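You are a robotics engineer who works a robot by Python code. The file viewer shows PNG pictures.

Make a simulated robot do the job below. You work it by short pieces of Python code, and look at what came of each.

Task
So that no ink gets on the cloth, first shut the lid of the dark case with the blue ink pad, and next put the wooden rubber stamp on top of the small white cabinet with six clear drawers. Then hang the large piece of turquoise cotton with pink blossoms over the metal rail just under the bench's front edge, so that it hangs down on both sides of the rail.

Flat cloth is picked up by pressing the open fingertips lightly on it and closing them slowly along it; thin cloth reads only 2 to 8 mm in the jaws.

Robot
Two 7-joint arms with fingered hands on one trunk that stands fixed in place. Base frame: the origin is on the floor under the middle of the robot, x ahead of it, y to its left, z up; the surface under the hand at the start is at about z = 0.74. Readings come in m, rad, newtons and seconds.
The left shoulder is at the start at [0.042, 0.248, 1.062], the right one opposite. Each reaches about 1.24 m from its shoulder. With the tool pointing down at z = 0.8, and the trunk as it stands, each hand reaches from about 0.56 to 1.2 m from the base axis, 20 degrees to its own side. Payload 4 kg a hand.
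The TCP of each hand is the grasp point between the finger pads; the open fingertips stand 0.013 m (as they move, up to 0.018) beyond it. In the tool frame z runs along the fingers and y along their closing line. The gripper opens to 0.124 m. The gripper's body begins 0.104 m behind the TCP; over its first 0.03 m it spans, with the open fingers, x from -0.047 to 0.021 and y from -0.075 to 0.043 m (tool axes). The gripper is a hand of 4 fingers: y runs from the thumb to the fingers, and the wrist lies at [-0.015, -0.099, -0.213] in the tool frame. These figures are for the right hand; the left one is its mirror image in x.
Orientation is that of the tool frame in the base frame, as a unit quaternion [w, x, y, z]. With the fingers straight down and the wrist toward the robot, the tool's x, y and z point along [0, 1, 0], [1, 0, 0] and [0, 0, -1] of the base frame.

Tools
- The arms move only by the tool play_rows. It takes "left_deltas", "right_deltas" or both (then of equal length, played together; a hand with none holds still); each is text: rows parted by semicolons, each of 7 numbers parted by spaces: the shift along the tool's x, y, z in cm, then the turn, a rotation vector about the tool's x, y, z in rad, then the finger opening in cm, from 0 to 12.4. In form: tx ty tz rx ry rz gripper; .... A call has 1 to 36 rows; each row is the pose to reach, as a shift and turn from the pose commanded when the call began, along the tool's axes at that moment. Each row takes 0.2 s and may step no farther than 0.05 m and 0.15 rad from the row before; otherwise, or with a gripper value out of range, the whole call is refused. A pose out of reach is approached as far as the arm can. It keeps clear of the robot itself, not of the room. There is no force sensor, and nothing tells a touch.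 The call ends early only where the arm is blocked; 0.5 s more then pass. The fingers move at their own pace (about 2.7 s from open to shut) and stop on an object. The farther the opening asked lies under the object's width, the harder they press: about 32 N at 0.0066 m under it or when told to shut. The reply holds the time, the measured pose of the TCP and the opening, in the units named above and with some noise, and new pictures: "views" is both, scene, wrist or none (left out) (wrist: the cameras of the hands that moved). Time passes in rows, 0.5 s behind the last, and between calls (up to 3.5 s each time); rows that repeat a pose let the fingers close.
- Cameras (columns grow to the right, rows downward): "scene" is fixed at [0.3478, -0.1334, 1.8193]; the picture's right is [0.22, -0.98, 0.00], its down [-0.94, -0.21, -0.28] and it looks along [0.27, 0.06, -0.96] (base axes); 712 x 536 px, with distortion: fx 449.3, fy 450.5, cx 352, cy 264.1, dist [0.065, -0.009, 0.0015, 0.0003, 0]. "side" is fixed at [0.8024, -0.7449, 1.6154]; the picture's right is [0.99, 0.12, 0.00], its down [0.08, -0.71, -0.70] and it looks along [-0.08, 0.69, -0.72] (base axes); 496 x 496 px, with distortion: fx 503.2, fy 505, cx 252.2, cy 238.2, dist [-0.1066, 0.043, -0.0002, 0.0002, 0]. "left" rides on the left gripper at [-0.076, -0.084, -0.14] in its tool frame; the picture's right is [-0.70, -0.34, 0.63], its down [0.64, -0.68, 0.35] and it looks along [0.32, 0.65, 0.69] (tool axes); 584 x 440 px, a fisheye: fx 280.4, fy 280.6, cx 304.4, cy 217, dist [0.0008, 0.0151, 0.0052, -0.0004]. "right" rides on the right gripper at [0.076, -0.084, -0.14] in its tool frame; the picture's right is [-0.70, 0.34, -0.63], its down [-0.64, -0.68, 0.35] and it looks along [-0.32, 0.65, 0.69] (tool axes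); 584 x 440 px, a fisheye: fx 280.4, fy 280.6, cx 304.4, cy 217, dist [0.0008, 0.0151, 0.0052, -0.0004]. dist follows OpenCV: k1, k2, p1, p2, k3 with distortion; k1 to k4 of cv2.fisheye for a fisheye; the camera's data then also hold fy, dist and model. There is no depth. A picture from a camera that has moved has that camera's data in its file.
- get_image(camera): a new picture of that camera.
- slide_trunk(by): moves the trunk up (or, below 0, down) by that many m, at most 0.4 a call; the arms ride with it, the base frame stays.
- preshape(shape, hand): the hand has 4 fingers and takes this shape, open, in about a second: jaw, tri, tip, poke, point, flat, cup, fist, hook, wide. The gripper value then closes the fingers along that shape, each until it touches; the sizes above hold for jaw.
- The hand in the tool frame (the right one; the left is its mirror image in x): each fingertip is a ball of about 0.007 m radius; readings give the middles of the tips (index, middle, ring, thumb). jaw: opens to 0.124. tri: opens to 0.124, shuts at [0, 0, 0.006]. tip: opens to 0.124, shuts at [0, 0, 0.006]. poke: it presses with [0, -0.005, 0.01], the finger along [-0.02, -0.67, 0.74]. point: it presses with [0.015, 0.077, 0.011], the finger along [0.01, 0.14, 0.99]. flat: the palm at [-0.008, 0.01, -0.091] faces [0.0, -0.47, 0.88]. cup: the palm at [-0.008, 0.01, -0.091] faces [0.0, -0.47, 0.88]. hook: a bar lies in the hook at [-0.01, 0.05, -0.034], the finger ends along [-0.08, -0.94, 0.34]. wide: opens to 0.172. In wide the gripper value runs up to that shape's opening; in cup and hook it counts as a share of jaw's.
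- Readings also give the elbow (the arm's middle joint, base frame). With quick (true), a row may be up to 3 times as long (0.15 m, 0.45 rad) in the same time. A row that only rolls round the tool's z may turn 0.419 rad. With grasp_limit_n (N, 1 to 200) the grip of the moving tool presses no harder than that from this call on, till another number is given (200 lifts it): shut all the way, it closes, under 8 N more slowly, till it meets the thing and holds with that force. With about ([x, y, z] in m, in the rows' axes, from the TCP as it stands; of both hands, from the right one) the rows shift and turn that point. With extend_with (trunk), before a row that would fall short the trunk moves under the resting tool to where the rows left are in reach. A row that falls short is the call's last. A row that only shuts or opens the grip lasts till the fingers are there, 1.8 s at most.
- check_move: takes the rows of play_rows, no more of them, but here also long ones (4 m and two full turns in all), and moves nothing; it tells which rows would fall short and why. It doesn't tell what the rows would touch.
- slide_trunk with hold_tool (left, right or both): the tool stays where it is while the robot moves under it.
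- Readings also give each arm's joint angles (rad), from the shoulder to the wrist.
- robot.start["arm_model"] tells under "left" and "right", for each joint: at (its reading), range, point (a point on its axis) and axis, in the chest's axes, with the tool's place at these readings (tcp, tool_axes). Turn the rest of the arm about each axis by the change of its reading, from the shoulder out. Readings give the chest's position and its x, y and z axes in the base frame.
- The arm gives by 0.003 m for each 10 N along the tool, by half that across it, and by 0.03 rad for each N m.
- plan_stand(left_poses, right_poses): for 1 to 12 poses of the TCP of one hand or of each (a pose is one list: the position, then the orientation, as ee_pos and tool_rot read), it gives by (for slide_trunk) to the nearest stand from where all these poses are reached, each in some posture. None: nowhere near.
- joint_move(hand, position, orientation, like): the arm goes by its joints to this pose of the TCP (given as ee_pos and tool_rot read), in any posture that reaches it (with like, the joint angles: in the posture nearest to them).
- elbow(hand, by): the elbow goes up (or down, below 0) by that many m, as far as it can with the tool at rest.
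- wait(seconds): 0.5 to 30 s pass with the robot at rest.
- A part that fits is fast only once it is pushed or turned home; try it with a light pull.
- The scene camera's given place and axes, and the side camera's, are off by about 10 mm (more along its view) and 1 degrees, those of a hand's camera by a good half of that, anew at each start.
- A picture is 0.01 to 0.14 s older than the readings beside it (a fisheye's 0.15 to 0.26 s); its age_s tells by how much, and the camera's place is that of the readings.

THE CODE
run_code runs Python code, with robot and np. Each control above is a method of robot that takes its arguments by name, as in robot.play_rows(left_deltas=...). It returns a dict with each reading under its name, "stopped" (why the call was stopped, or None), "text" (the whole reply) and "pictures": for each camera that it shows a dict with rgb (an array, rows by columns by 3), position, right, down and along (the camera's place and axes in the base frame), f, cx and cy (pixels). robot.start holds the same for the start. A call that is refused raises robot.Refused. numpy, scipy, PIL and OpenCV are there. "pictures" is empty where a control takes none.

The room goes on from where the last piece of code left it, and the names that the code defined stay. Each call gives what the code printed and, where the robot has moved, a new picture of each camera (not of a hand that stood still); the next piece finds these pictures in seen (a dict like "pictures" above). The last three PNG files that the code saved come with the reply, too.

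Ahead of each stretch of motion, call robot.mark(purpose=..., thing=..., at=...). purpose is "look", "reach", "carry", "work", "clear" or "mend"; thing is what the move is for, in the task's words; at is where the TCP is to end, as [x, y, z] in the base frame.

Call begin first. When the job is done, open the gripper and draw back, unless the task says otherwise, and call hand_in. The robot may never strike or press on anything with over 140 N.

Request:
begin()

```text
The code runs in /workdir/runs/start0.
time_s: 0.0
left_ee_pos: [0.7394, 0.1944, 1.0917]
left_tool_rot: [0.0, 0.707, 0.707, 0.0]
left_grip_width: 0.1237
left_shape: jaw
left_fingertips: [[-0.0085, 0.0681, 0.0048], [0.0086, 0.0684, 0.0054], [0.0263, 0.0694, 0.0004], [-0.0007, -0.0688, 0.001]]
left_joint angles: [1.435, 0.562, -0.628, 1.899, 0.88, -2.018, 0.792]
left_elbow: [0.4811, 0.5031, 0.961]
right_ee_pos: [0.6589, -0.4021, 1.0558]
right_tool_rot: [-0.001, 0.707, 0.707, 0.001]
right_grip_width: 0.1238
right_shape: jaw
right_fingertips: [[0.0081, 0.069, 0.0051], [-0.0092, 0.0689, 0.0047], [-0.0254, 0.0706, 0.0], [0.0006, -0.0695, 0.0009]]
right_joint angles: [1.421, 1.147, -0.728, 2.061, -1.904, 1.674, -2.402]
right_elbow: [0.2724, -0.713, 1.0166]
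trunk travel left (down, up): [-0.225, 0.253]
chest position: [0.008, -0.001, 1.0654]
chest axes: [[0.9874, 0.0003, -0.1582], [0.0, 1.0, 0.0016], [0.1582, -0.0016, 0.9874]]
at 0 s; pictures: scene, right, left, side
```

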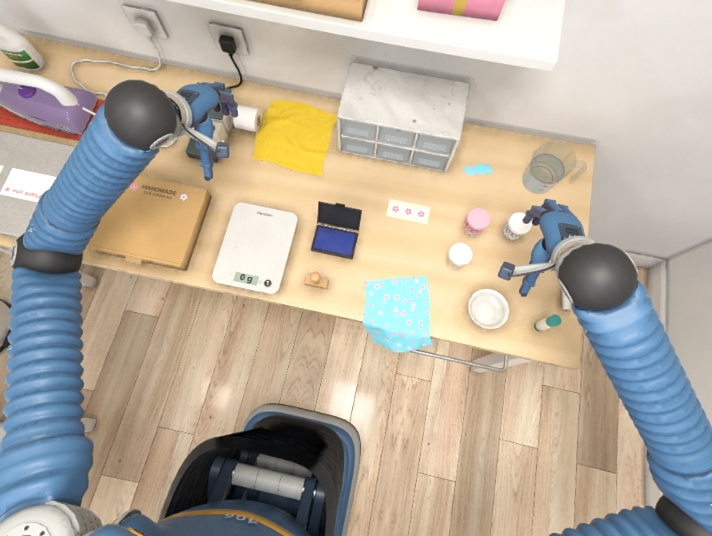

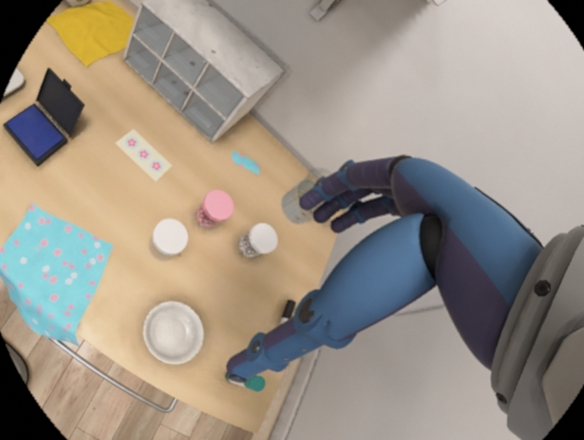

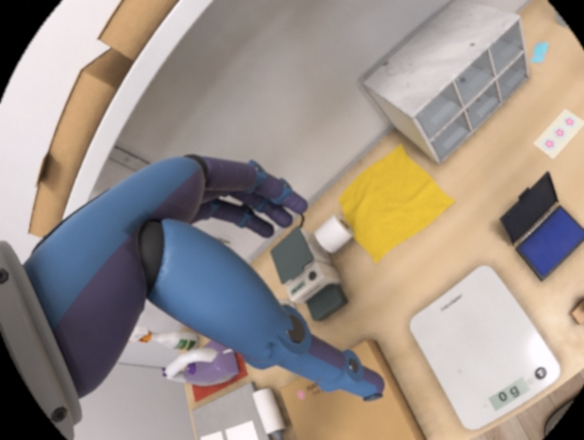

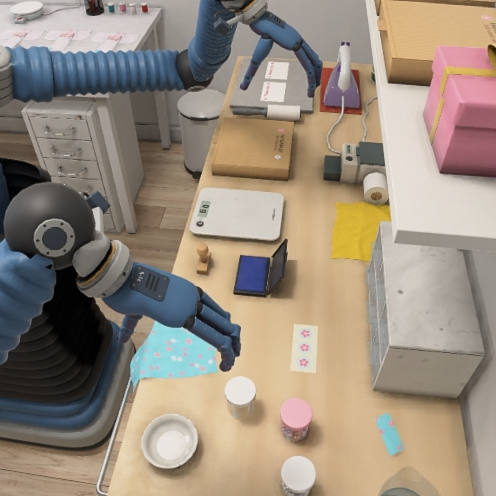

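```python
import numpy as np, cv2, os
from PIL import Image
from scipy.spatial.transform import Rotation as R
S=robot.start
print(S.keys())
for k,v in S['pictures'].items():
    print(k,{a:(b if a!='rgb' else b.shape) for a,b in v.items()})
print(S['arm_model'])
print(os.getcwd(), os.listdir('.'))
def crop(p,x0,y0,x1,y1,s,name,grid=20):
    im=cv2.resize(np.ascontiguousarray(p['rgb'][y0:y1,x0:x1]),None,fx=s,fy=s,interpolation=cv2.INTER_CUBIC)
    if grid:
        for x in range((x0//grid+1)*grid,x1,grid):
            X=int((x-x0+.5)*s); cv2.line(im,(X,0),(X,8),(255,0,0),1); cv2.putText(im,str(x),(X-12,20),0,.4,(255,0,0),1)
        for y in range((y0//grid+1)*grid,y1,grid):
            Y=int((y-y0+.5)*s); cv2.line(im,(0,Y),(8,Y),(255,0,0),1); cv2.putText(im,str(y),(10,Y+4),0,.4,(255,0,0),1)
    Image.fromarray(im).save(name)
P0=S['pictures']
crop(P0['scene'],280,180,540,400,4,'a.png')
crop(P0['side'],80,200,340,496,4,'b.png')
crop(P0['right'],0,0,300,440,3,'c.png')
```

```text
dict_keys(['stopped', 'text', 'time_s', 'left_ee_pos', 'left_tool_rot', 'left_grip_width', 'left_shape', 'left_fingertips', 'left_joint angles', 'left_elbow', 'right_ee_pos', 'right_tool_rot', 'right_grip_width', 'right_shape', 'right_fingertips', 'right_joint angles', 'right_elbow', 'trunk travel left (down, up)', 'chest position', 'chest axes', 'pictures', 'arm_model'])
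scene {'position': array([ 0.3478, -0.1334,  1.8193]), 'right': array([ 0.2159, -0.9764,  0.    ]), 'down': array([-0.9381, -0.2074, -0.2774]), 'along': array([ 0.2709,  0.0599, -0.9607]), 'f': 449.3, 'cx': 352.0, 'cy': 264.1, 'fy': 450.5, 'dist': array([ 0.065 , -0.009 ,  0.0015,  0.0003,  0.    ]), 'model': 'radial', 'age_s': 0.06, 'rgb': (536, 712, 3)}
right {'position': array([ 0.5736, -0.3257,  1.1963]), 'right': array([ 0.3368, -0.6972,  0.6328]), 'down': array([-0.6837, -0.6432, -0.3447]), 'along': array([ 0.6475, -0.3166, -0.6932]), 'f': 280.4, 'cx': 304.4, 'cy': 217.0, 'fy': 280.6, 'dist': array([ 0.0008,  0.0151,  0.0052, -0.0004]), 'model': 'fisheye', 'age_s': 0.214, 'rgb': (440, 584, 3)}
left {'position': array([0.6542, 0.1184, 1.2307]), 'right': array([-0.3361, -0.6964, -0.634 ]), 'down': array([-0.6825,  0.644 , -0.3455]), 'along': array([ 0.6489,  0.3167, -0.6918]), 'f': 280.4, 'cx': 304.4, 'cy': 217.0, 'fy': 280.6, 'dist': array([ 0.0008,  0.0151,  0.0052, -0.0004]), 'model': 'fisheye', 'age_s': 0.25, 'rgb': (440, 584, 3)}
side {'position': array([ 0.8024, -0.7449,  1.6154]), 'right': array([0.9931, 0.1171, 0.    ]), 'down': array([ 0.084 , -0.7119, -0.6973]), 'along': array([-0.0817,  0.6925, -0.7168]), 'f': 503.2, 'cx': 252.2, 'cy': 238.2, 'fy': 505.0, 'dist': array([-0.1066,  0.043 , -0.0002,  0.0002,  0.    ]), 'model': 'radial', 'age_s': 0.062, 'rgb': (496, 496, 3)}
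{'left': {'at': [1.43431, 0.562, -0.62832, 1.89822, 0.8793, -2.01725, 0.79325], 'range': [[-1.15192, 2.96706], [-0.40143, 2.56563], [-2.56563, 2.56563], [0.03491, 2.51327], [-2.86234, 2.86234], [-2.00713, 2.00713], [-3.00197, 3.00197]], 'point': [[0.0341, 0.1645, 0.0011], [0.0341, 0.2498, 0.0009], [0.165, 0.3328, -0.0165], [0.4857, 0.5085, -0.0292], [0.5387, 0.4226, 0.0922], [0.5792, 0.2133, 0.3394], [0.619, 0.2132, 0.3014]], 'axis': [[-0.0003, -1.0, 0.0016], [0.1308, 0.0015, 0.9914], [-0.8391, -0.5324, 0.1115], [0.3503, -0.6857, -0.638], [-0.1242, 0.6412, -0.7573], [-0.4917, -0.7026, -0.5143], [-0.7238, 0.0015, 0.69]], 'slides': [False, False, False, False, False, False, False], 'tcp': [0.7117, 0.1979, 0.1452], 'tool_axes': [[0.0, 1.0, -0.0021], [0.9867, 0.0003, 0.1628], [0.1628, -0.0021, -0.9867]]}, 'right': {'at': [1.41983, 1.14703, -0.72798, 2.06106, -1.90503, 1.6736, -2.40175], 'range': [[-1.15192, 2.96706], [-0.40143, 2.56563], [-2.56563, 2.56563], [0.03491, 2.51327], [-2.86234, 2.86234], [-2.00713, 2.00713], [-3.00197, 3.00197]], 'point': [[0.034, -0.161, 0.0016], [0.034, -0.2463, 0.0017], [0.0974, -0.3886, -0.0073], [0.2714, -0.7104, -0.0048], [0.3632, -0.6319, 0.0969], [0.5047, -0.4128, 0.2931], [0.5445, -0.4129, 0.2551]], 'axis': [[-0.0003, -1.0, 0.0016], [-0.1451, -0.0015, -0.9894], [0.4067, -0.9117, -0.0582], [-0.5769, -0.3057, 0.7575], [0.4334, 0.6715, 0.601], [-0.4649, 0.738, -0.4892], [0.7235, -0.0019, -0.6903]], 'slides': [False, False, False, False, False, False, False], 'tcp': [0.6371, -0.3983, 0.0987], 'tool_axes': [[0.0008, 1.0, -0.0019], [0.9867, -0.0005, 0.1623], [0.1623, -0.002, -0.9867]]}}
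/workdir/runs/start0 ['now.json', '.link', '.new', '.mark', '.shown', 'printed.txt', 'pics']
at 0 s; pictures: a.png, b.png, c.png
```

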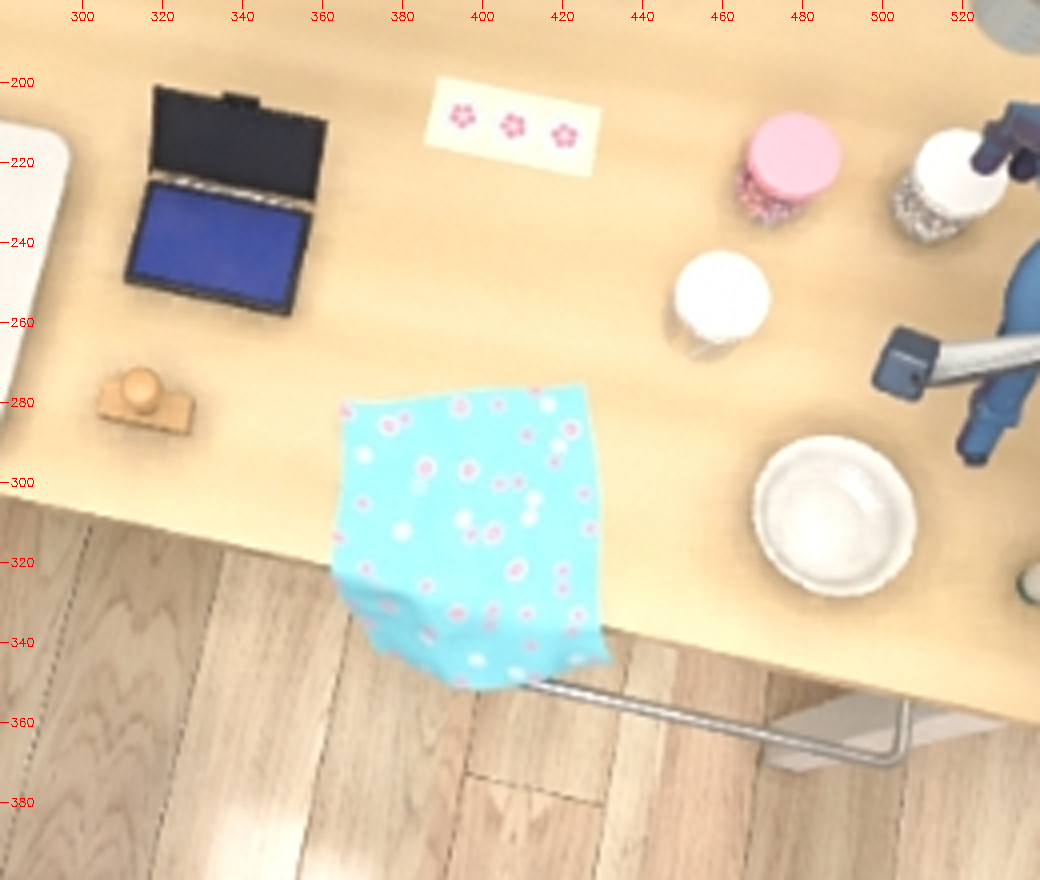

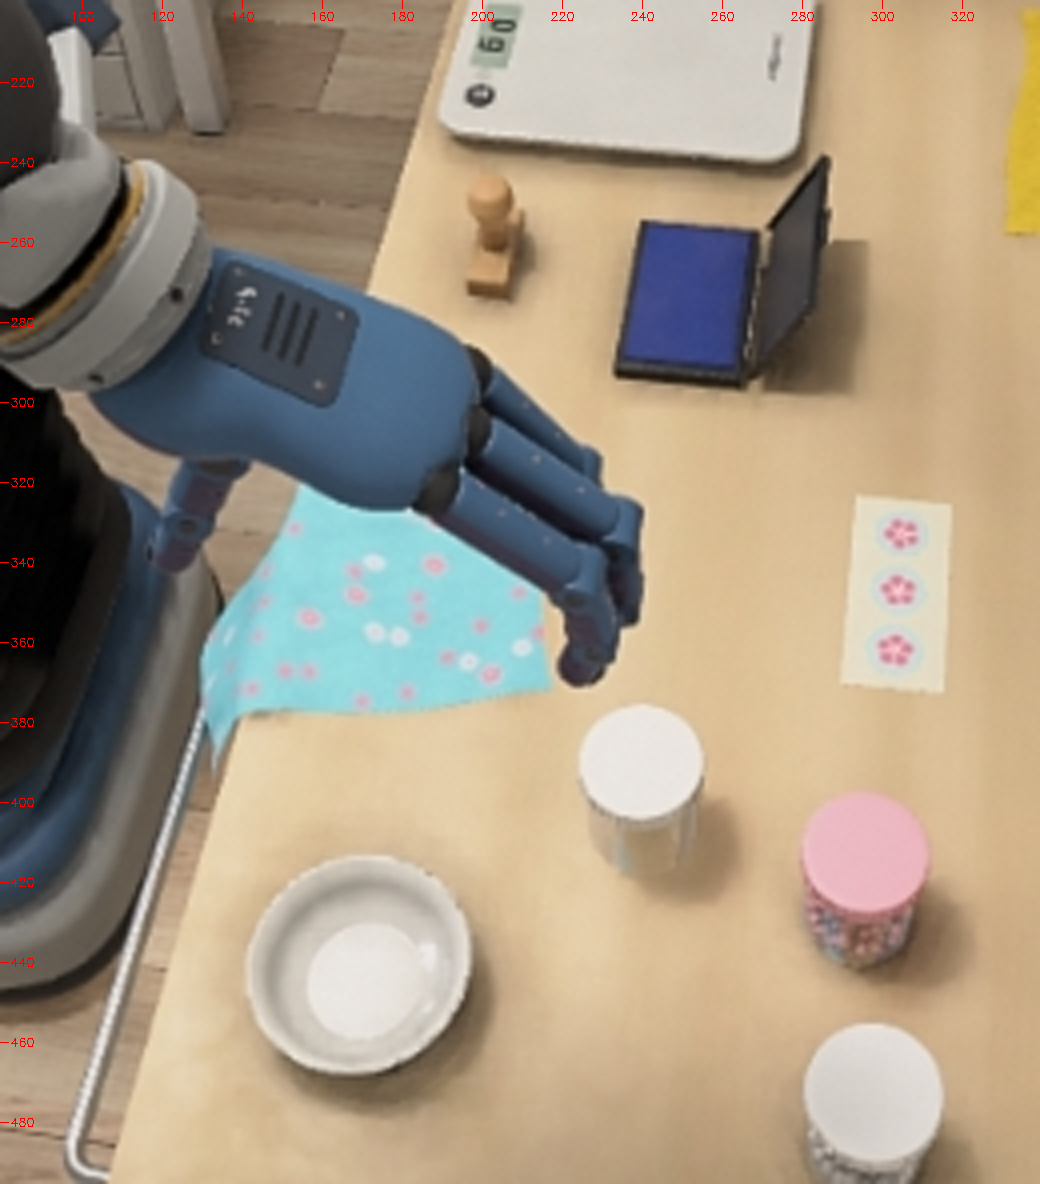

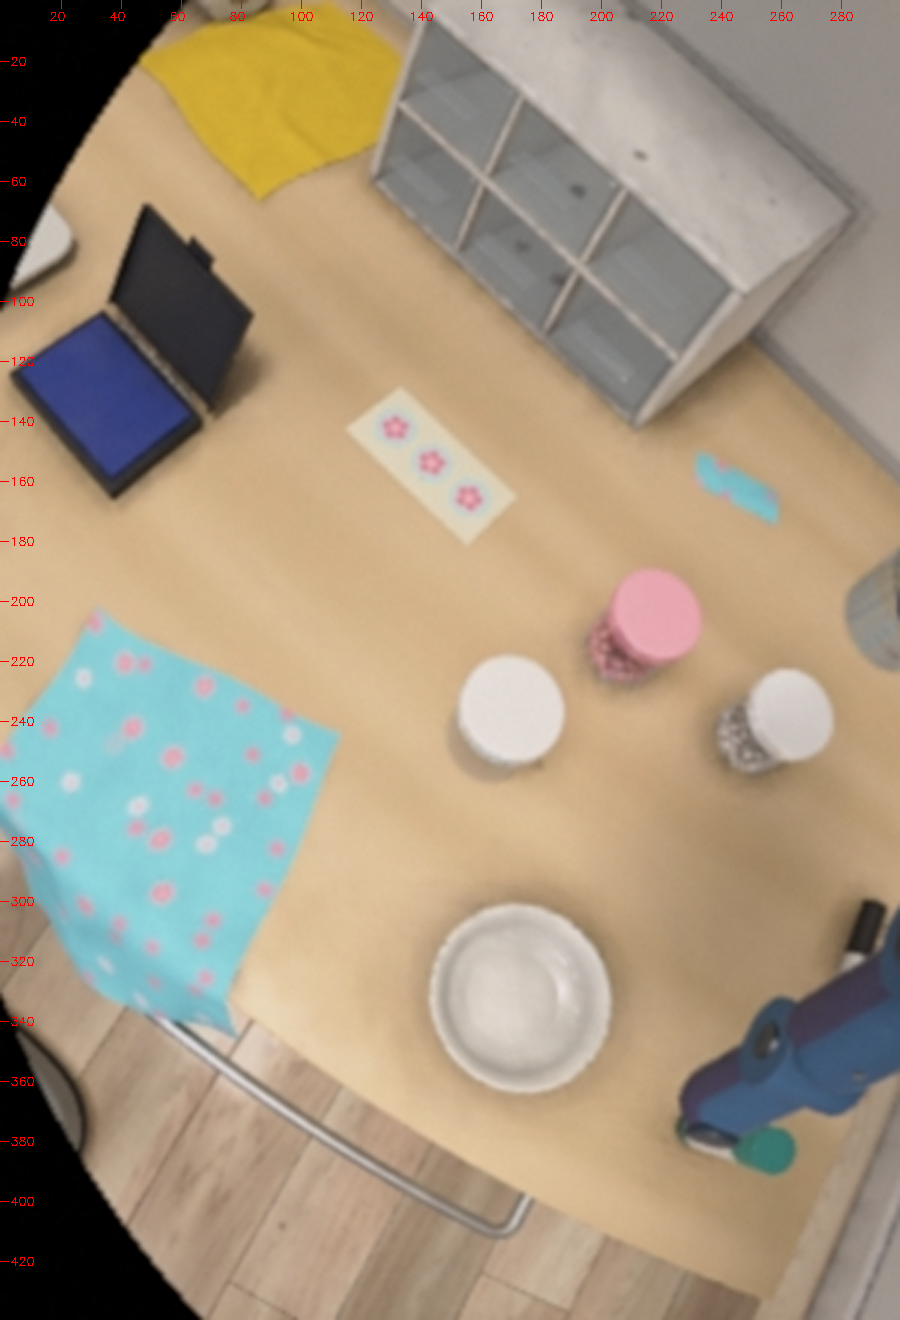

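```python
def unproj(p,uv):
    uv=np.array(uv,float).reshape(-1,1,2)
    K=np.array([[p['f'],0,p['cx']],[0,p['fy'],p['cy']],[0,0,1.]])
    if p['model']=='fisheye': n=cv2.fisheye.undistortPoints(uv,K,np.array(p['dist'],float))
    else: n=cv2.undistortPoints(uv,K,np.array(p['dist'],float))
    n=n.reshape(-1,2)
    d=n[:,:1]*p['right']+n[:,1:]*p['down']+p['along']
    return d/np.linalg.norm(d,axis=1,keepdims=True)
def proj(p,X):
    X=np.array(X,float).reshape(-1,3)-p['position']
    c=np.stack([X@p['right'],X@p['down'],X@p['along']],1)
    k=p['dist']
    if p['model']=='fisheye':
        r=np.hypot(c[:,0],c[:,1]);th=np.arctan2(r,c[:,2])
        td=th*(1+k[0]*th**2+k[1]*th**4+k[2]*th**6+k[3]*th**8)
        x=c[:,0]/r*td;y=c[:,1]/r*td
    else:
        a=c[:,0]/c[:,2];b=c[:,1]/c[:,2];r2=a*a+b*b
        m=1+k[0]*r2+k[1]*r2**2+k[4]*r2**3
        x=a*m+2*k[2]*a*b+k[3]*(r2+2*a*a);y=b*m+k[2]*(r2+2*b*b)+2*k[3]*a*b
    return np.stack([p['f']*x+p['cx'],p['fy']*y+p['cy']],1)
def onz(p,uv,z):
    d=unproj(p,uv);t=(z-p['position'][2])/d[:,2]
    return p['position']+d*t[:,None]
def tri(obs):
    A=np.zeros((3,3));b=np.zeros(3)
    for p,uv in obs:
        d=unproj(p,uv)[0];M=np.eye(3)-np.outer(d,d);A+=M;b+=M@p['position']
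    X=np.linalg.solve(A,b)
    return X,[np.round(proj(p,X)[0]-uv,1) for p,uv in obs]
np.set_printoptions(precision=4,suppress=True,linewidth=150)
crop(P0['scene'],240,50,500,200,4,'a.png')
crop(P0['side'],316,190,496,496,4,'b.png')
crop(P0['left'],324,0,584,340,4,'c.png')
```

```text
at 0 s; pictures: a.png, b.png, c.png
```

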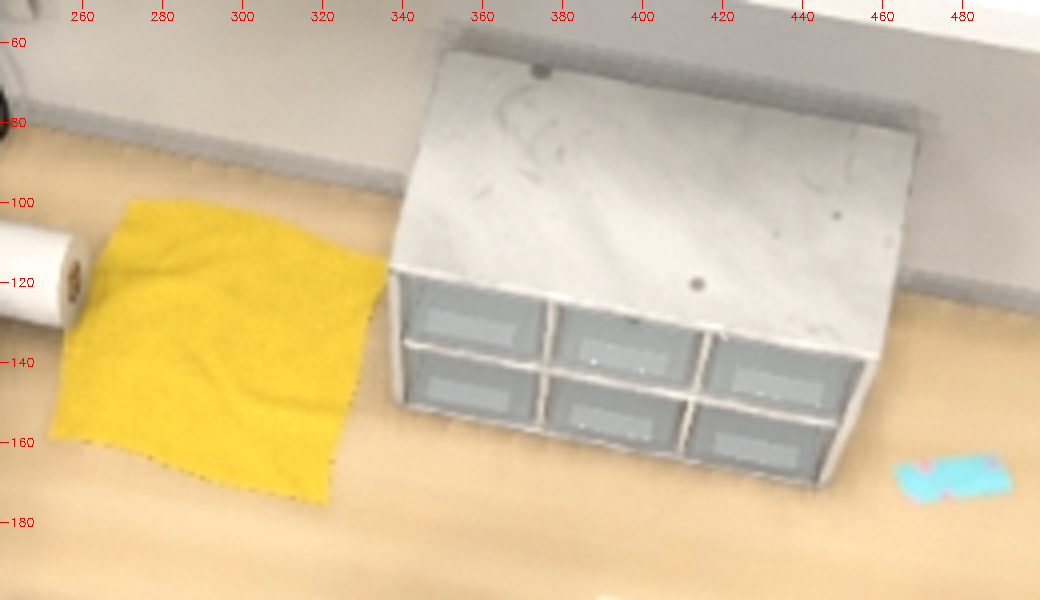

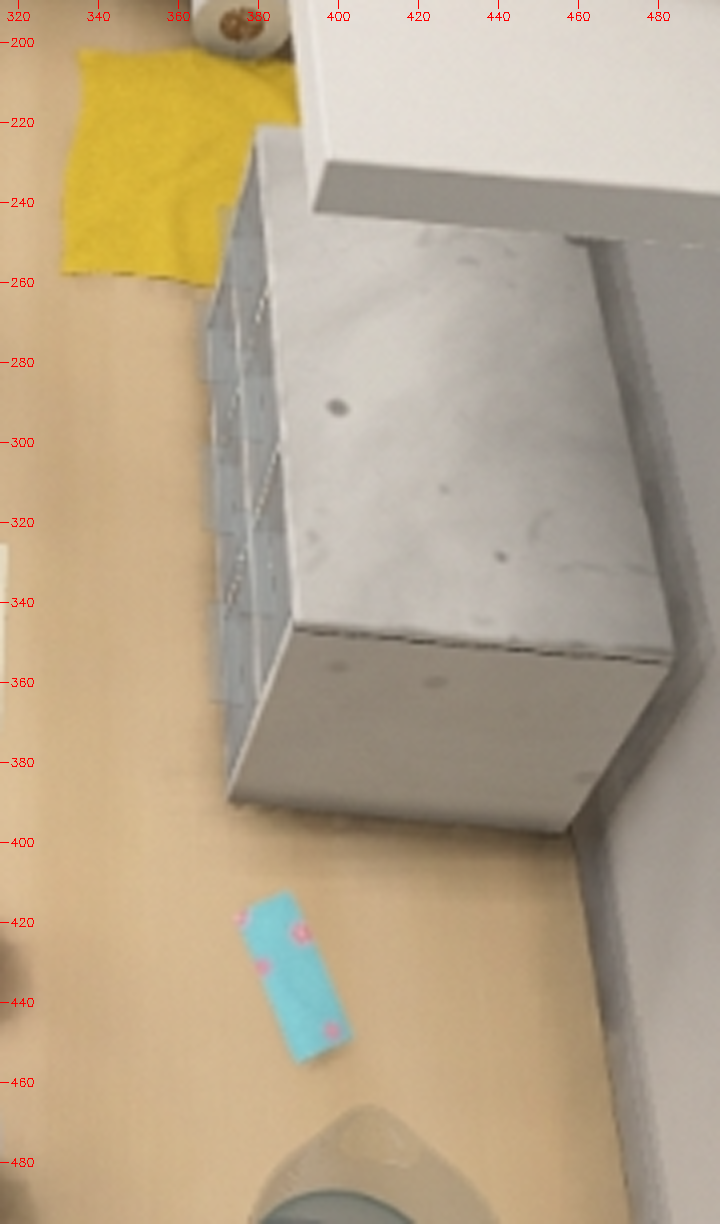

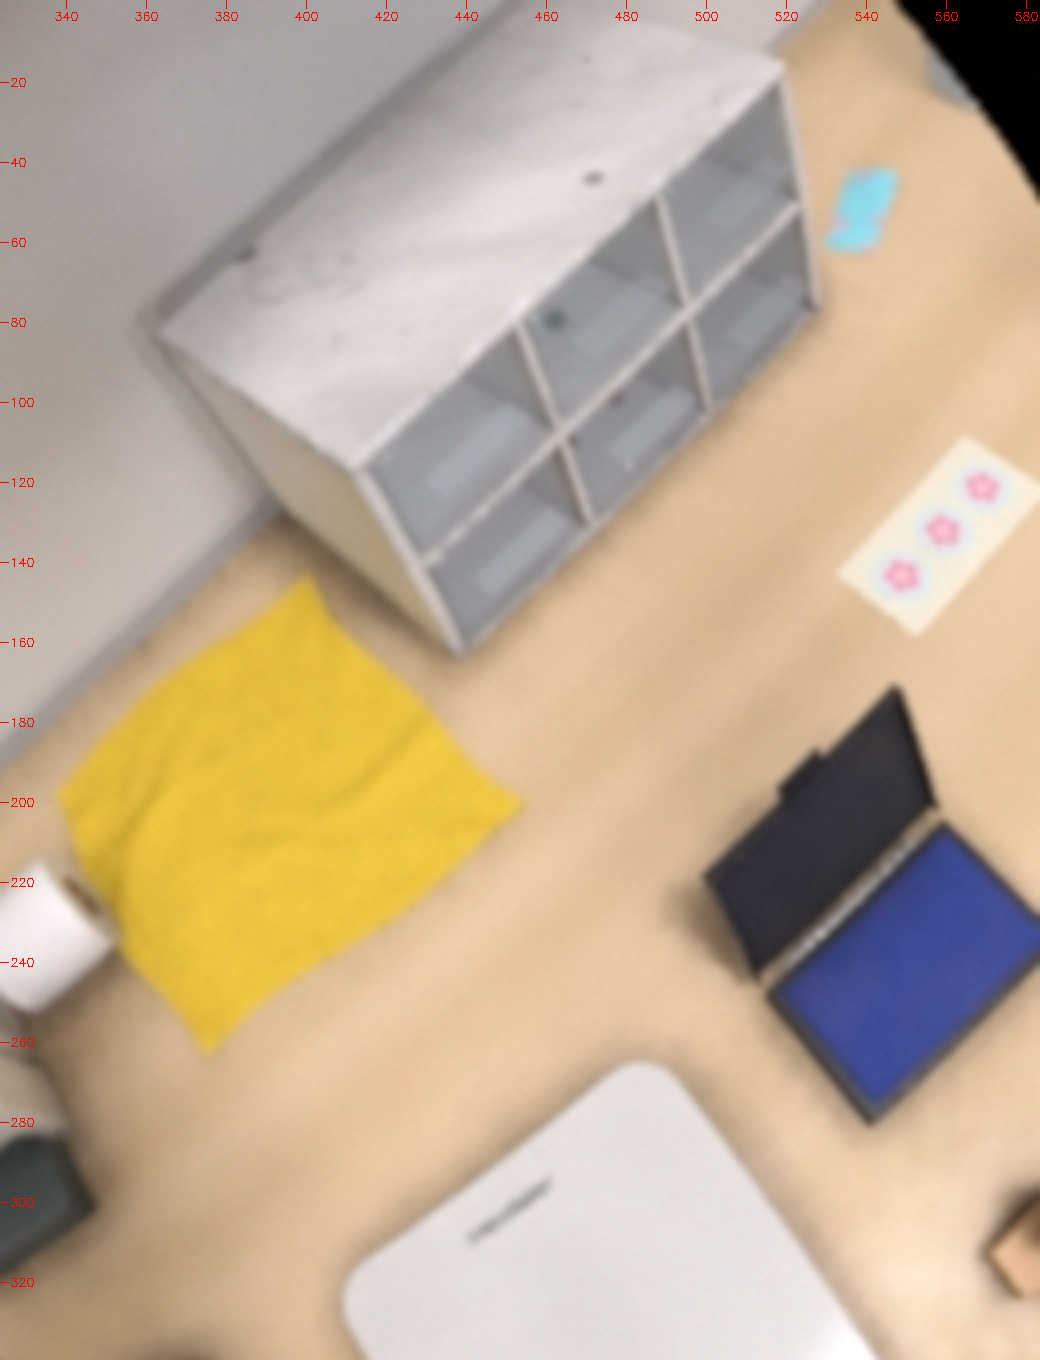

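```python
from scipy.optimize import least_squares
def cv_(d,x0,y0,s): return {k:(x0+v[0]/s-.5,y0+v[1]/s-.5) for k,v in d.items()}
O={}
O['scene']={**cv_(dict(f1=(462,115),f2=(512,125),f3=(564,135),lidL=(155,86),lidR=(327,122),pFL=(152,184),pFR=(304,216),pNR=(286,302),pNL=(133,272),knob=(141,389),cR=(584,384),cL=(342,403),pink=(794,155),wA=(722,295),wB=(961,174),b1=(516,570),b2=(571,429),b3=(468,470),b4=(426,467),rail=(897,757)),280,180,4),
 **cv_(dict(tFL=(390,267),tFR=(879,356),tBL=(447,51),tBR=(917,134),dot=(697,284),dot2=(837,215),bFR=(824,487),bFL=(397,404),yR=(327,503),yL=(51,436)),240,50,4)}
O['side']={**cv_(dict(f1=(901,534),f2=(898,590),f3=(895,650),lidL=(826,156),pFL=(753,233),pNL=(648,225),pNR=(627,360),pFR=(739,369),knob=(491,197),cR=(551,689),pink=(865,853),wA=(641,762),wB=(873,1092),b1=(310,618),b2=(491,674),rail=(77,1163)),80,200,4),
 **cv_(dict(tFL=(257,127),tFR=(294,625),tBR=(673,657),dot=(338,407),dot2=(501,556),bFR=(229,800),yR=(62,273),yL=(80,51)),316,190,4)}
O['right']=cv_(dict(f1=(395,427),f2=(432,462),f3=(469,497),lidL=(146,204),lidR=(253,315),pFL=(103,320),pFR=(193,413),pNR=(112,478),pNL=(23,376),cR=(340,735),cL=(100,608),pink=(656,616),wA=(511,709),wB=(790,714),tFR=(742,293),tBR=(853,211),dot=(640,155),bFR=(637,427),bFL=(373,180),yR=(260,199),yL=(140,62),b1=(162,892),b2=(300,773),b3=(173,757),b4=(133,728),rail=(503,1230)),0,0,3)
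O['left']=cv_(dict(f1=(901,576),f2=(942,530),f3=(982,487),lidL=(704,877),lidR=(897,685),pFL=(779,992),pFR=(942,829),pNL=(875,1105),tFL=(357,470),tFR=(785,66),tBL=(160,331),dot=(594,178),bFL=(461,657),bFR=(819,308),yR=(525,805),yL=(208,1055)),324,0,4)
def corr(p,c):
    # c: shift and turn in the camera's own axes
    M=np.stack([p['right'],p['down'],p['along']],1)
    U,_,Vt=np.linalg.svd(M);M=U@Vt
    M2=M@R.from_rotvec(c[3:]).as_matrix()
    q=dict(p);q['position']=p['position']+M@c[:3];q['right'],q['down'],q['along']=M2.T
    return q
cams=['scene','side','right','left']
views=[(c,P0[c],O[c]) for c in cams]
def BA(views,known=[],flat=['f1','f2','f3','bFR','bFL'],verbose=True):
    names=sorted({k for c,p,o in views for k in o})
    names=[n for n in names if sum(n in o for c,p,o in views)>1]
    X0=[tri([(p,o[n]) for c,p,o in views if n in o])[0] for n in names]
    def res(x):
        C=x[:24].reshape(4,6);zt=x[24];X=x[25:].reshape(-1,3);r=[]
        for c,p,o in views:
            q=corr(p,C[cams.index(c)]);ns=[n for n in names if n in o]
            r+=list(((proj(q,X[[names.index(n) for n in ns]])-np.array([o[n] for n in ns]))/0.5).ravel())
        for c,p,Xk,uv,sg in known:
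            r+=list((proj(corr(p,C[cams.index(c)]),Xk)[0]-uv)/sg)
        for i,c in enumerate(cams):
            k=1 if i<2 else .55
            r+=list(C[i,:3]/(np.array([.006,.006,.010])*k))+list(C[i,3:]/(.011*k))
        for n in flat: r.append((X[names.index(n),2]-zt)/.001)
        r.append((zt-.74)/.005)
        return np.array(r)
    s=least_squares(res,np.r_[np.zeros(24),.74,np.ravel(X0)],loss='soft_l1',f_scale=2.)
    C=dict(zip(cams,s.x[:24].reshape(4,6)));X=dict(zip(names,s.x[25:].reshape(-1,3)))
    if verbose:
        print('cost',s.cost,'table',s.x[24]);[print(c,C[c]) for c in cams]
        for n in names: print(n,X[n],[np.round(proj(corr(p,C[c]),X[n])[0]-o[n],1).tolist() for c,p,o in views if n in o])
    return C,X,s.x[24]
CC,X,zt=BA(views)
def Rq(q): return R.from_quat([q[1],q[2],q[3],q[0]])
def tips(r,h): return np.array(r[h+'_ee_pos'])+Rq(r[h+'_tool_rot']).apply(np.array(r[h+'_fingertips']))
def mark_img(p,pts,box,s,name):
    x0,y0,x1,y1=box
    im=cv2.resize(np.ascontiguousarray(p['rgb'][y0:y1,x0:x1]),None,fx=s,fy=s,interpolation=cv2.INTER_CUBIC)
    for u,v in proj(p,pts): cv2.circle(im,(int((u-x0+.5)*s),int((v-y0+.5)*s)),3,(255,0,0),-1)
    if name: Image.fromarray(im).save(name)
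    return im
T=np.r_[tips(S,'left'),tips(S,'right')]
mark_img(corr(P0['side'],CC['side']),T,(100,0,340,400),3,'a.png')
mark_img(corr(P0['scene'],CC['scene']),T,(170,60,600,320),3,'b.png')
Image.fromarray(np.r_[mark_img(corr(P0['right'],CC['right']),T[4:],(200,140,420,410),3,None),mark_img(corr(P0['left'],CC['left']),T[:4],(190,140,410,410),3,None)]).save('c.png')
```

```text
cost 28.63578222313827 table 0.7373798246747003
scene [ 0.0055  0.0034 -0.0053  0.0124  0.005   0.0006]
side [-0.0042 -0.0044  0.0163 -0.006   0.0014 -0.0062]
right [ 0.0026 -0.0006 -0.0038 -0.0045 -0.0072 -0.0071]
left [-0.0002 -0.      0.0095  0.0008 -0.0031  0.0054]
b1 [ 0.5523 -0.2397  0.739 ] [[0.1, 0.0], [-0.0, 0.0], [-0.1, -0.1]]
b2 [ 0.6464 -0.2576  0.7376] [[0.1, 0.0], [-0.0, 0.1], [-0.1, -0.1]]
b3 [ 0.607  -0.2001  0.7358] [[0.0, 0.2], [0.0, -0.1]]
b4 [ 0.6029 -0.1743  0.7377] [[0.0, 0.1], [0.0, -0.1]]
bFL [0.9739 0.0295 0.7374] [[0.1, -0.2], [-0.1, 0.1], [0.0, 0.1]]
bFR [ 0.9734 -0.2633  0.7376] [[-0.1, -0.0], [0.0, -0.3], [0.3, 0.6], [-0.2, 0.1]]
cL [ 0.6333 -0.1147  0.7383] [[-0.0, -0.6], [-0.2, 0.3]]
cR [ 0.6766 -0.261   0.7365] [[0.2, 0.1], [0.1, -0.0], [-0.1, -0.0]]
dot [ 0.9974 -0.151   0.8961] [[0.0, -0.1], [-0.1, 0.4], [-0.2, -0.3], [-0.1, -0.1]]
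dot2 [ 1.0611 -0.2239  0.8969] [[-0.1, -0.3], [-0.2, 0.1]]
f1 [ 0.8393 -0.1519  0.7372] [[0.0, 0.0], [0.2, -0.3], [0.1, 0.1], [0.1, 0.0]]
f2 [ 0.8395 -0.1857  0.7373] [[0.2, 0.0], [0.2, -0.1], [-0.1, -0.0], [0.1, 0.1]]
f3 [ 0.8395 -0.2196  0.7373] [[0.0, 0.1], [0.0, -0.2], [0.0, 0.1], [-0.1, -0.1]]
knob [0.6007 0.0023 0.7907] [[-0.0, -0.1], [-0.1, 0.0]]
lidL [0.7831 0.0366 0.812 ] [[-0.2, 0.2], [0.4, -0.1], [0.2, -0.1], [0.3, 0.2]]
lidR [ 0.7838 -0.0718  0.8112] [[0.1, -0.1], [-0.2, 0.1], [-0.1, -0.1]]
pFL [0.7444 0.0322 0.7464] [[0.5, 0.4], [0.1, 0.5], [-0.0, -0.8], [0.0, 0.3]]
pFR [ 0.7453 -0.0659  0.7488] [[-0.1, -0.5], [-0.5, -0.3], [0.3, 0.4], [-0.2, -0.0]]
pNL [0.6843 0.0308 0.7463] [[0.2, 0.2], [0.2, 0.5], [-0.3, -0.4], [0.0, -0.0]]
pNR [ 0.6852 -0.0665  0.7486] [[-0.4, 0.0], [-0.2, -0.5], [0.7, 0.3]]
pink [ 0.8291 -0.3549  0.7979] [[0.2, 0.0], [-0.2, 0.2], [-0.1, -0.4]]
rail [ 0.5009 -0.4914  0.6846] [[-0.2, -0.1], [-0.0, 0.0], [0.1, 0.0]]
tBL [1.1248 0.0291 0.8967] [[-0.1, -0.2], [0.2, 0.0]]
tBR [ 1.1293 -0.2629  0.8933] [[0.1, -0.1], [0.1, -0.4], [-0.1, 0.7]]
tFL [0.9705 0.0295 0.8937] [[0.0, 0.1], [-0.3, 0.2], [-0.4, -0.1]]
tFR [ 0.9722 -0.2639  0.8918] [[-0.2, 1.0], [0.2, -0.2], [0.6, -0.2], [0.0, 0.2]]
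wA [ 0.7297 -0.3254  0.7994] [[0.3, 0.1], [-0.1, 0.1], [-0.2, -0.3]]
wB [ 0.8388 -0.4536  0.7972] [[-0.4, -0.2], [-0.2, 0.1], [0.2, 0.0]]
yL [0.8989 0.2527 0.7372] [[-0.2, -0.2], [0.1, 0.3], [-0.9, 0.0], [0.1, -0.4]]
yR [0.8894 0.0591 0.739 ] [[-0.1, 0.1], [0.2, -0.2], [-0.0, 0.2], [0.0, -0.1]]
at 0 s; pictures: a.png, b.png, c.png
```

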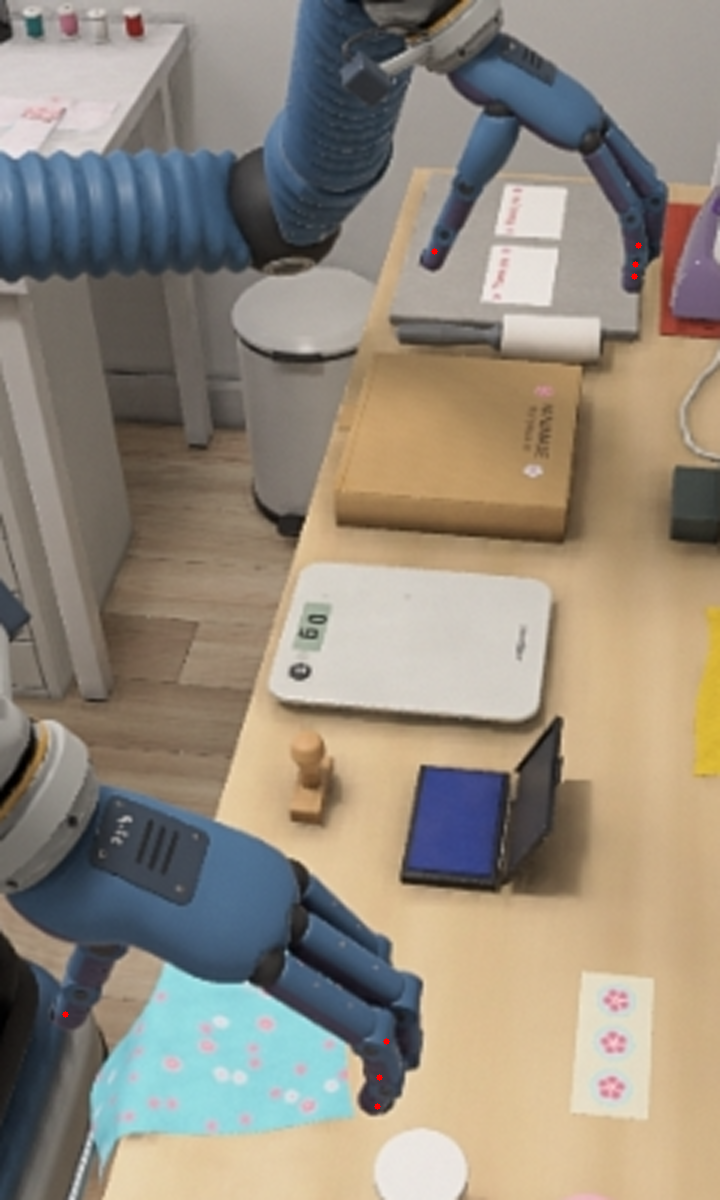

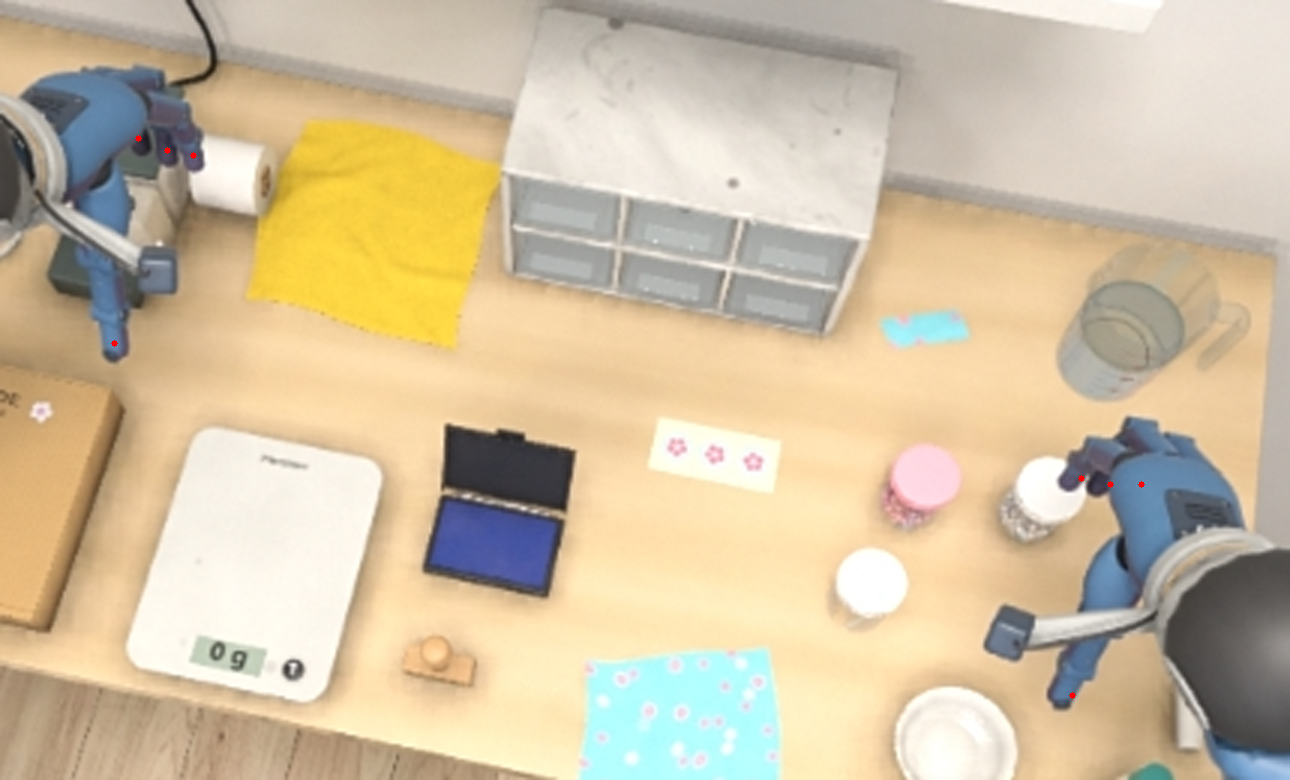

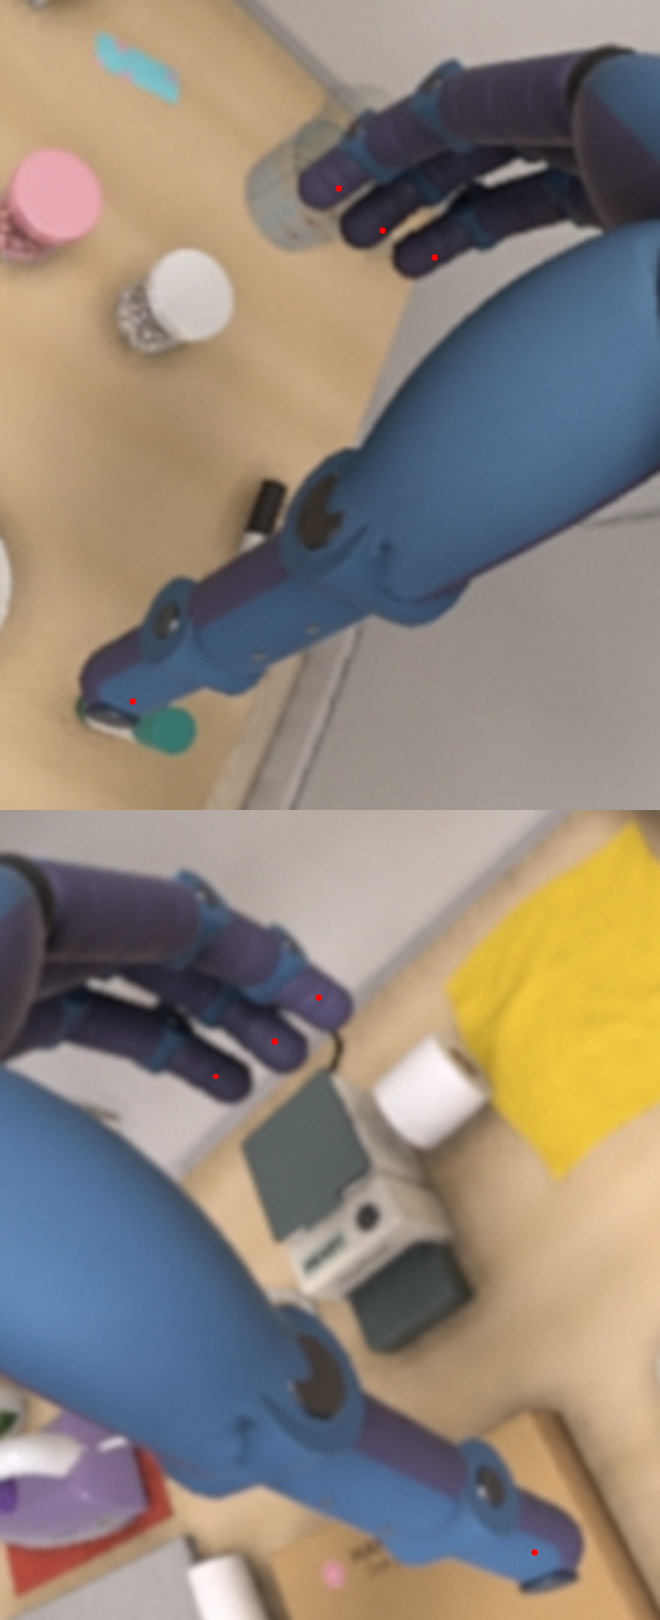

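```python
def kn(c,p,Xk,px,x0,y0,s,sg): return (c,p,Xk,np.array([x0+px[0]/s-.5,y0+px[1]/s-.5]),sg)
known=[kn('scene',P0['scene'],T[7],(1062,694),170,60,3,1),kn('scene',P0['scene'],T[4],(1072,478),170,60,3,1),kn('scene',P0['scene'],T[3],(115,346),170,60,3,1),kn('scene',P0['scene'],T[0],(195,157),170,60,3,1),
kn('side',P0['side'],T[7],(66,1014),100,0,3,1),kn('side',P0['side'],T[6],(376,1099),100,0,3,1),kn('side',P0['side'],T[3],(432,256),100,0,3,1),kn('side',P0['side'],T[0],(632,279),100,0,3,1),
kn('right',P0['right'],T[4],(326,185),200,140,3,2),kn('right',P0['right'],T[5],(369,224),200,140,3,2),kn('right',P0['right'],T[7],(115,690),200,140,3,3),
kn('left',P0['left'],T[0],(325,192),190,140,3,2),kn('left',P0['left'],T[1],(280,235),190,140,3,2),kn('left',P0['left'],T[3],(545,738),190,140,3,3)]
CC,X,zt=BA(views,known)
Q={c:corr(P0[c],CC[c]) for c in cams}
print('edge scene',onz(Q['scene'],[(280,303.5),(360,321),(440,338),(520,356),(580,368)],zt))
print('edge side',onz(Q['side'],[(80+400/4,200+190/4),(80+200/4,200+860/4),(80+110/4,200+1170/4)],zt))
print('rail scene',onz(Q['scene'],[(280+530/4-.5,180+682/4-.5),(280+700/4-.5,180+719/4-.5),(280+870/4-.5,180+755/4-.5)],X['rail'][2]))
print('rail side',onz(Q['side'],[(80+200/4-.5,200+720/4-.5),(80+140/4-.5,200+925/4-.5),(80+80/4-.5,200+1120/4-.5)],X['rail'][2]))
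print('rail right',onz(Q['right'],[(165/3-.5,1022/3-.5),(300/3-.5,1119/3-.5),(480/3-.5,1222/3-.5)],X['rail'][2]))
crop(P0['scene'],500,0,600,100,8,'a.png',10)
Image.fromarray(np.concatenate([cv2.resize(P0['scene']['rgb'][260:300,296:336],None,fx=16,fy=16,interpolation=cv2.INTER_CUBIC),cv2.resize(P0['side']['rgb'][238:278,184:224],None,fx=16,fy=16,interpolation=cv2.INTER_CUBIC)],1)).save('b.png')
crop(P0['side'],220,225,305,305,12,'c.png',10)
```

```text
cost 32.16661932647378 table 0.7368636807928954
scene [ 0.0082  0.0042 -0.0128  0.0126  0.004   0.0004]
side [-0.0019 -0.0046  0.0083 -0.0066 -0.0003 -0.0043]
right [ 0.0061  0.0005 -0.0053 -0.0053 -0.0065 -0.0074]
left [-0.0019 -0.0008  0.0078  0.0012 -0.0028  0.005 ]
b1 [ 0.5515 -0.2423  0.7393] [[0.1, -0.0], [-0.0, 0.1], [-0.1, -0.1]]
b2 [ 0.6462 -0.2603  0.7376] [[0.0, -0.0], [-0.1, 0.1], [-0.1, -0.1]]
b3 [ 0.6066 -0.2025  0.7359] [[0.0, 0.1], [0.0, -0.1]]
b4 [ 0.6025 -0.1766  0.7378] [[0.0, 0.1], [0.0, -0.1]]
bFL [0.9761 0.0288 0.7369] [[0.2, -0.2], [-0.1, 0.0], [0.0, 0.1]]
bFR [ 0.9756 -0.2662  0.737 ] [[-0.1, 0.0], [0.1, -0.3], [0.2, 0.6], [-0.2, 0.1]]
cL [ 0.6331 -0.1166  0.7382] [[-0.0, -0.7], [-0.2, 0.3]]
cR [ 0.6767 -0.2637  0.7365] [[0.1, 0.1], [0.1, -0.0], [-0.1, -0.0]]
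dot [ 0.9999 -0.153   0.8965] [[0.0, -0.1], [-0.1, 0.4], [-0.2, -0.3], [-0.1, -0.1]]
dot2 [ 1.064  -0.2264  0.8973] [[-0.1, -0.3], [-0.2, 0.1]]
f1 [ 0.8406 -0.1539  0.7367] [[0.0, 0.0], [0.2, -0.3], [0.1, 0.1], [0.2, 0.0]]
f2 [ 0.8408 -0.188   0.7368] [[0.2, 0.0], [0.2, -0.1], [-0.1, -0.1], [0.1, 0.1]]
f3 [ 0.8408 -0.2221  0.7368] [[0.0, 0.1], [0.0, -0.1], [0.0, 0.1], [-0.1, -0.1]]
knob [0.6004 0.0012 0.791 ] [[-0.1, -0.2], [-0.1, 0.1]]
lidL [0.784  0.036  0.8119] [[-0.2, 0.1], [0.4, -0.1], [0.2, -0.1], [0.3, 0.1]]
lidR [ 0.7847 -0.0732  0.8111] [[0.1, -0.1], [-0.2, 0.1], [-0.1, -0.1]]
pFL [0.7451 0.0315 0.7459] [[0.5, 0.4], [0.1, 0.5], [-0.0, -0.8], [0.0, 0.3]]
pFR [ 0.7459 -0.0673  0.7484] [[-0.2, -0.5], [-0.5, -0.2], [0.3, 0.4], [-0.1, -0.0]]
pNL [0.6845 0.0301 0.7458] [[0.1, 0.2], [0.2, 0.5], [-0.3, -0.4], [0.0, -0.0]]
pNR [ 0.6854 -0.068   0.7484] [[-0.4, -0.0], [-0.3, -0.4], [0.7, 0.2]]
pink [ 0.8302 -0.3582  0.7979] [[0.1, 0.0], [-0.2, 0.2], [-0.1, -0.4]]
rail [ 0.4997 -0.4955  0.6846] [[-0.2, -0.0], [0.0, -0.0], [0.1, 0.1]]
tBL [1.1283 0.0283 0.897 ] [[-0.1, -0.2], [0.2, 0.0]]
tBR [ 1.1327 -0.2657  0.8936] [[0.1, -0.0], [0.2, -0.5], [-0.1, 0.7]]
tFL [0.973  0.0287 0.8939] [[0.1, 0.2], [-0.3, 0.2], [-0.4, -0.1]]
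tFR [ 0.9745 -0.2667  0.8923] [[-0.2, 1.0], [0.2, -0.2], [0.7, -0.1], [-0.0, 0.2]]
wA [ 0.7301 -0.3285  0.7996] [[0.2, 0.1], [-0.1, 0.2], [-0.2, -0.3]]
wB [ 0.84   -0.4576  0.7973] [[-0.4, -0.3], [-0.2, 0.2], [0.2, -0.0]]
yL [0.9007 0.2536 0.7362] [[-0.1, -0.2], [0.2, 0.2], [-0.9, 0.0], [0.0, -0.4]]
yR [0.8911 0.0585 0.7383] [[-0.1, 0.1], [0.2, -0.3], [-0.0, 0.2], [0.0, -0.1]]
edge scene [[ 0.5288  0.0759  0.7369]
 [ 0.5287 -0.1262  0.7369]
 [ 0.5304 -0.3232  0.7369]
 [ 0.5304 -0.5137  0.7369]
 [ 0.5342 -0.6508  0.7369]]
edge side [[ 0.5342  0.0475  0.7369]
 [ 0.5325 -0.3724  0.7369]
 [ 0.5322 -0.5104  0.7369]]
rail scene [[ 0.4946 -0.2681  0.6846]
 [ 0.4956 -0.375   0.6846]
 [ 0.4973 -0.4797  0.6846]]
rail side [[ 0.4946 -0.2768  0.6846]
 [ 0.4958 -0.3856  0.6846]
 [ 0.4953 -0.4773  0.6846]]
rail right [[ 0.494  -0.2746  0.6846]
 [ 0.4952 -0.3639  0.6846]
 [ 0.4976 -0.4809  0.6846]]
at 0 s; pictures: a.png, b.png, c.png
```

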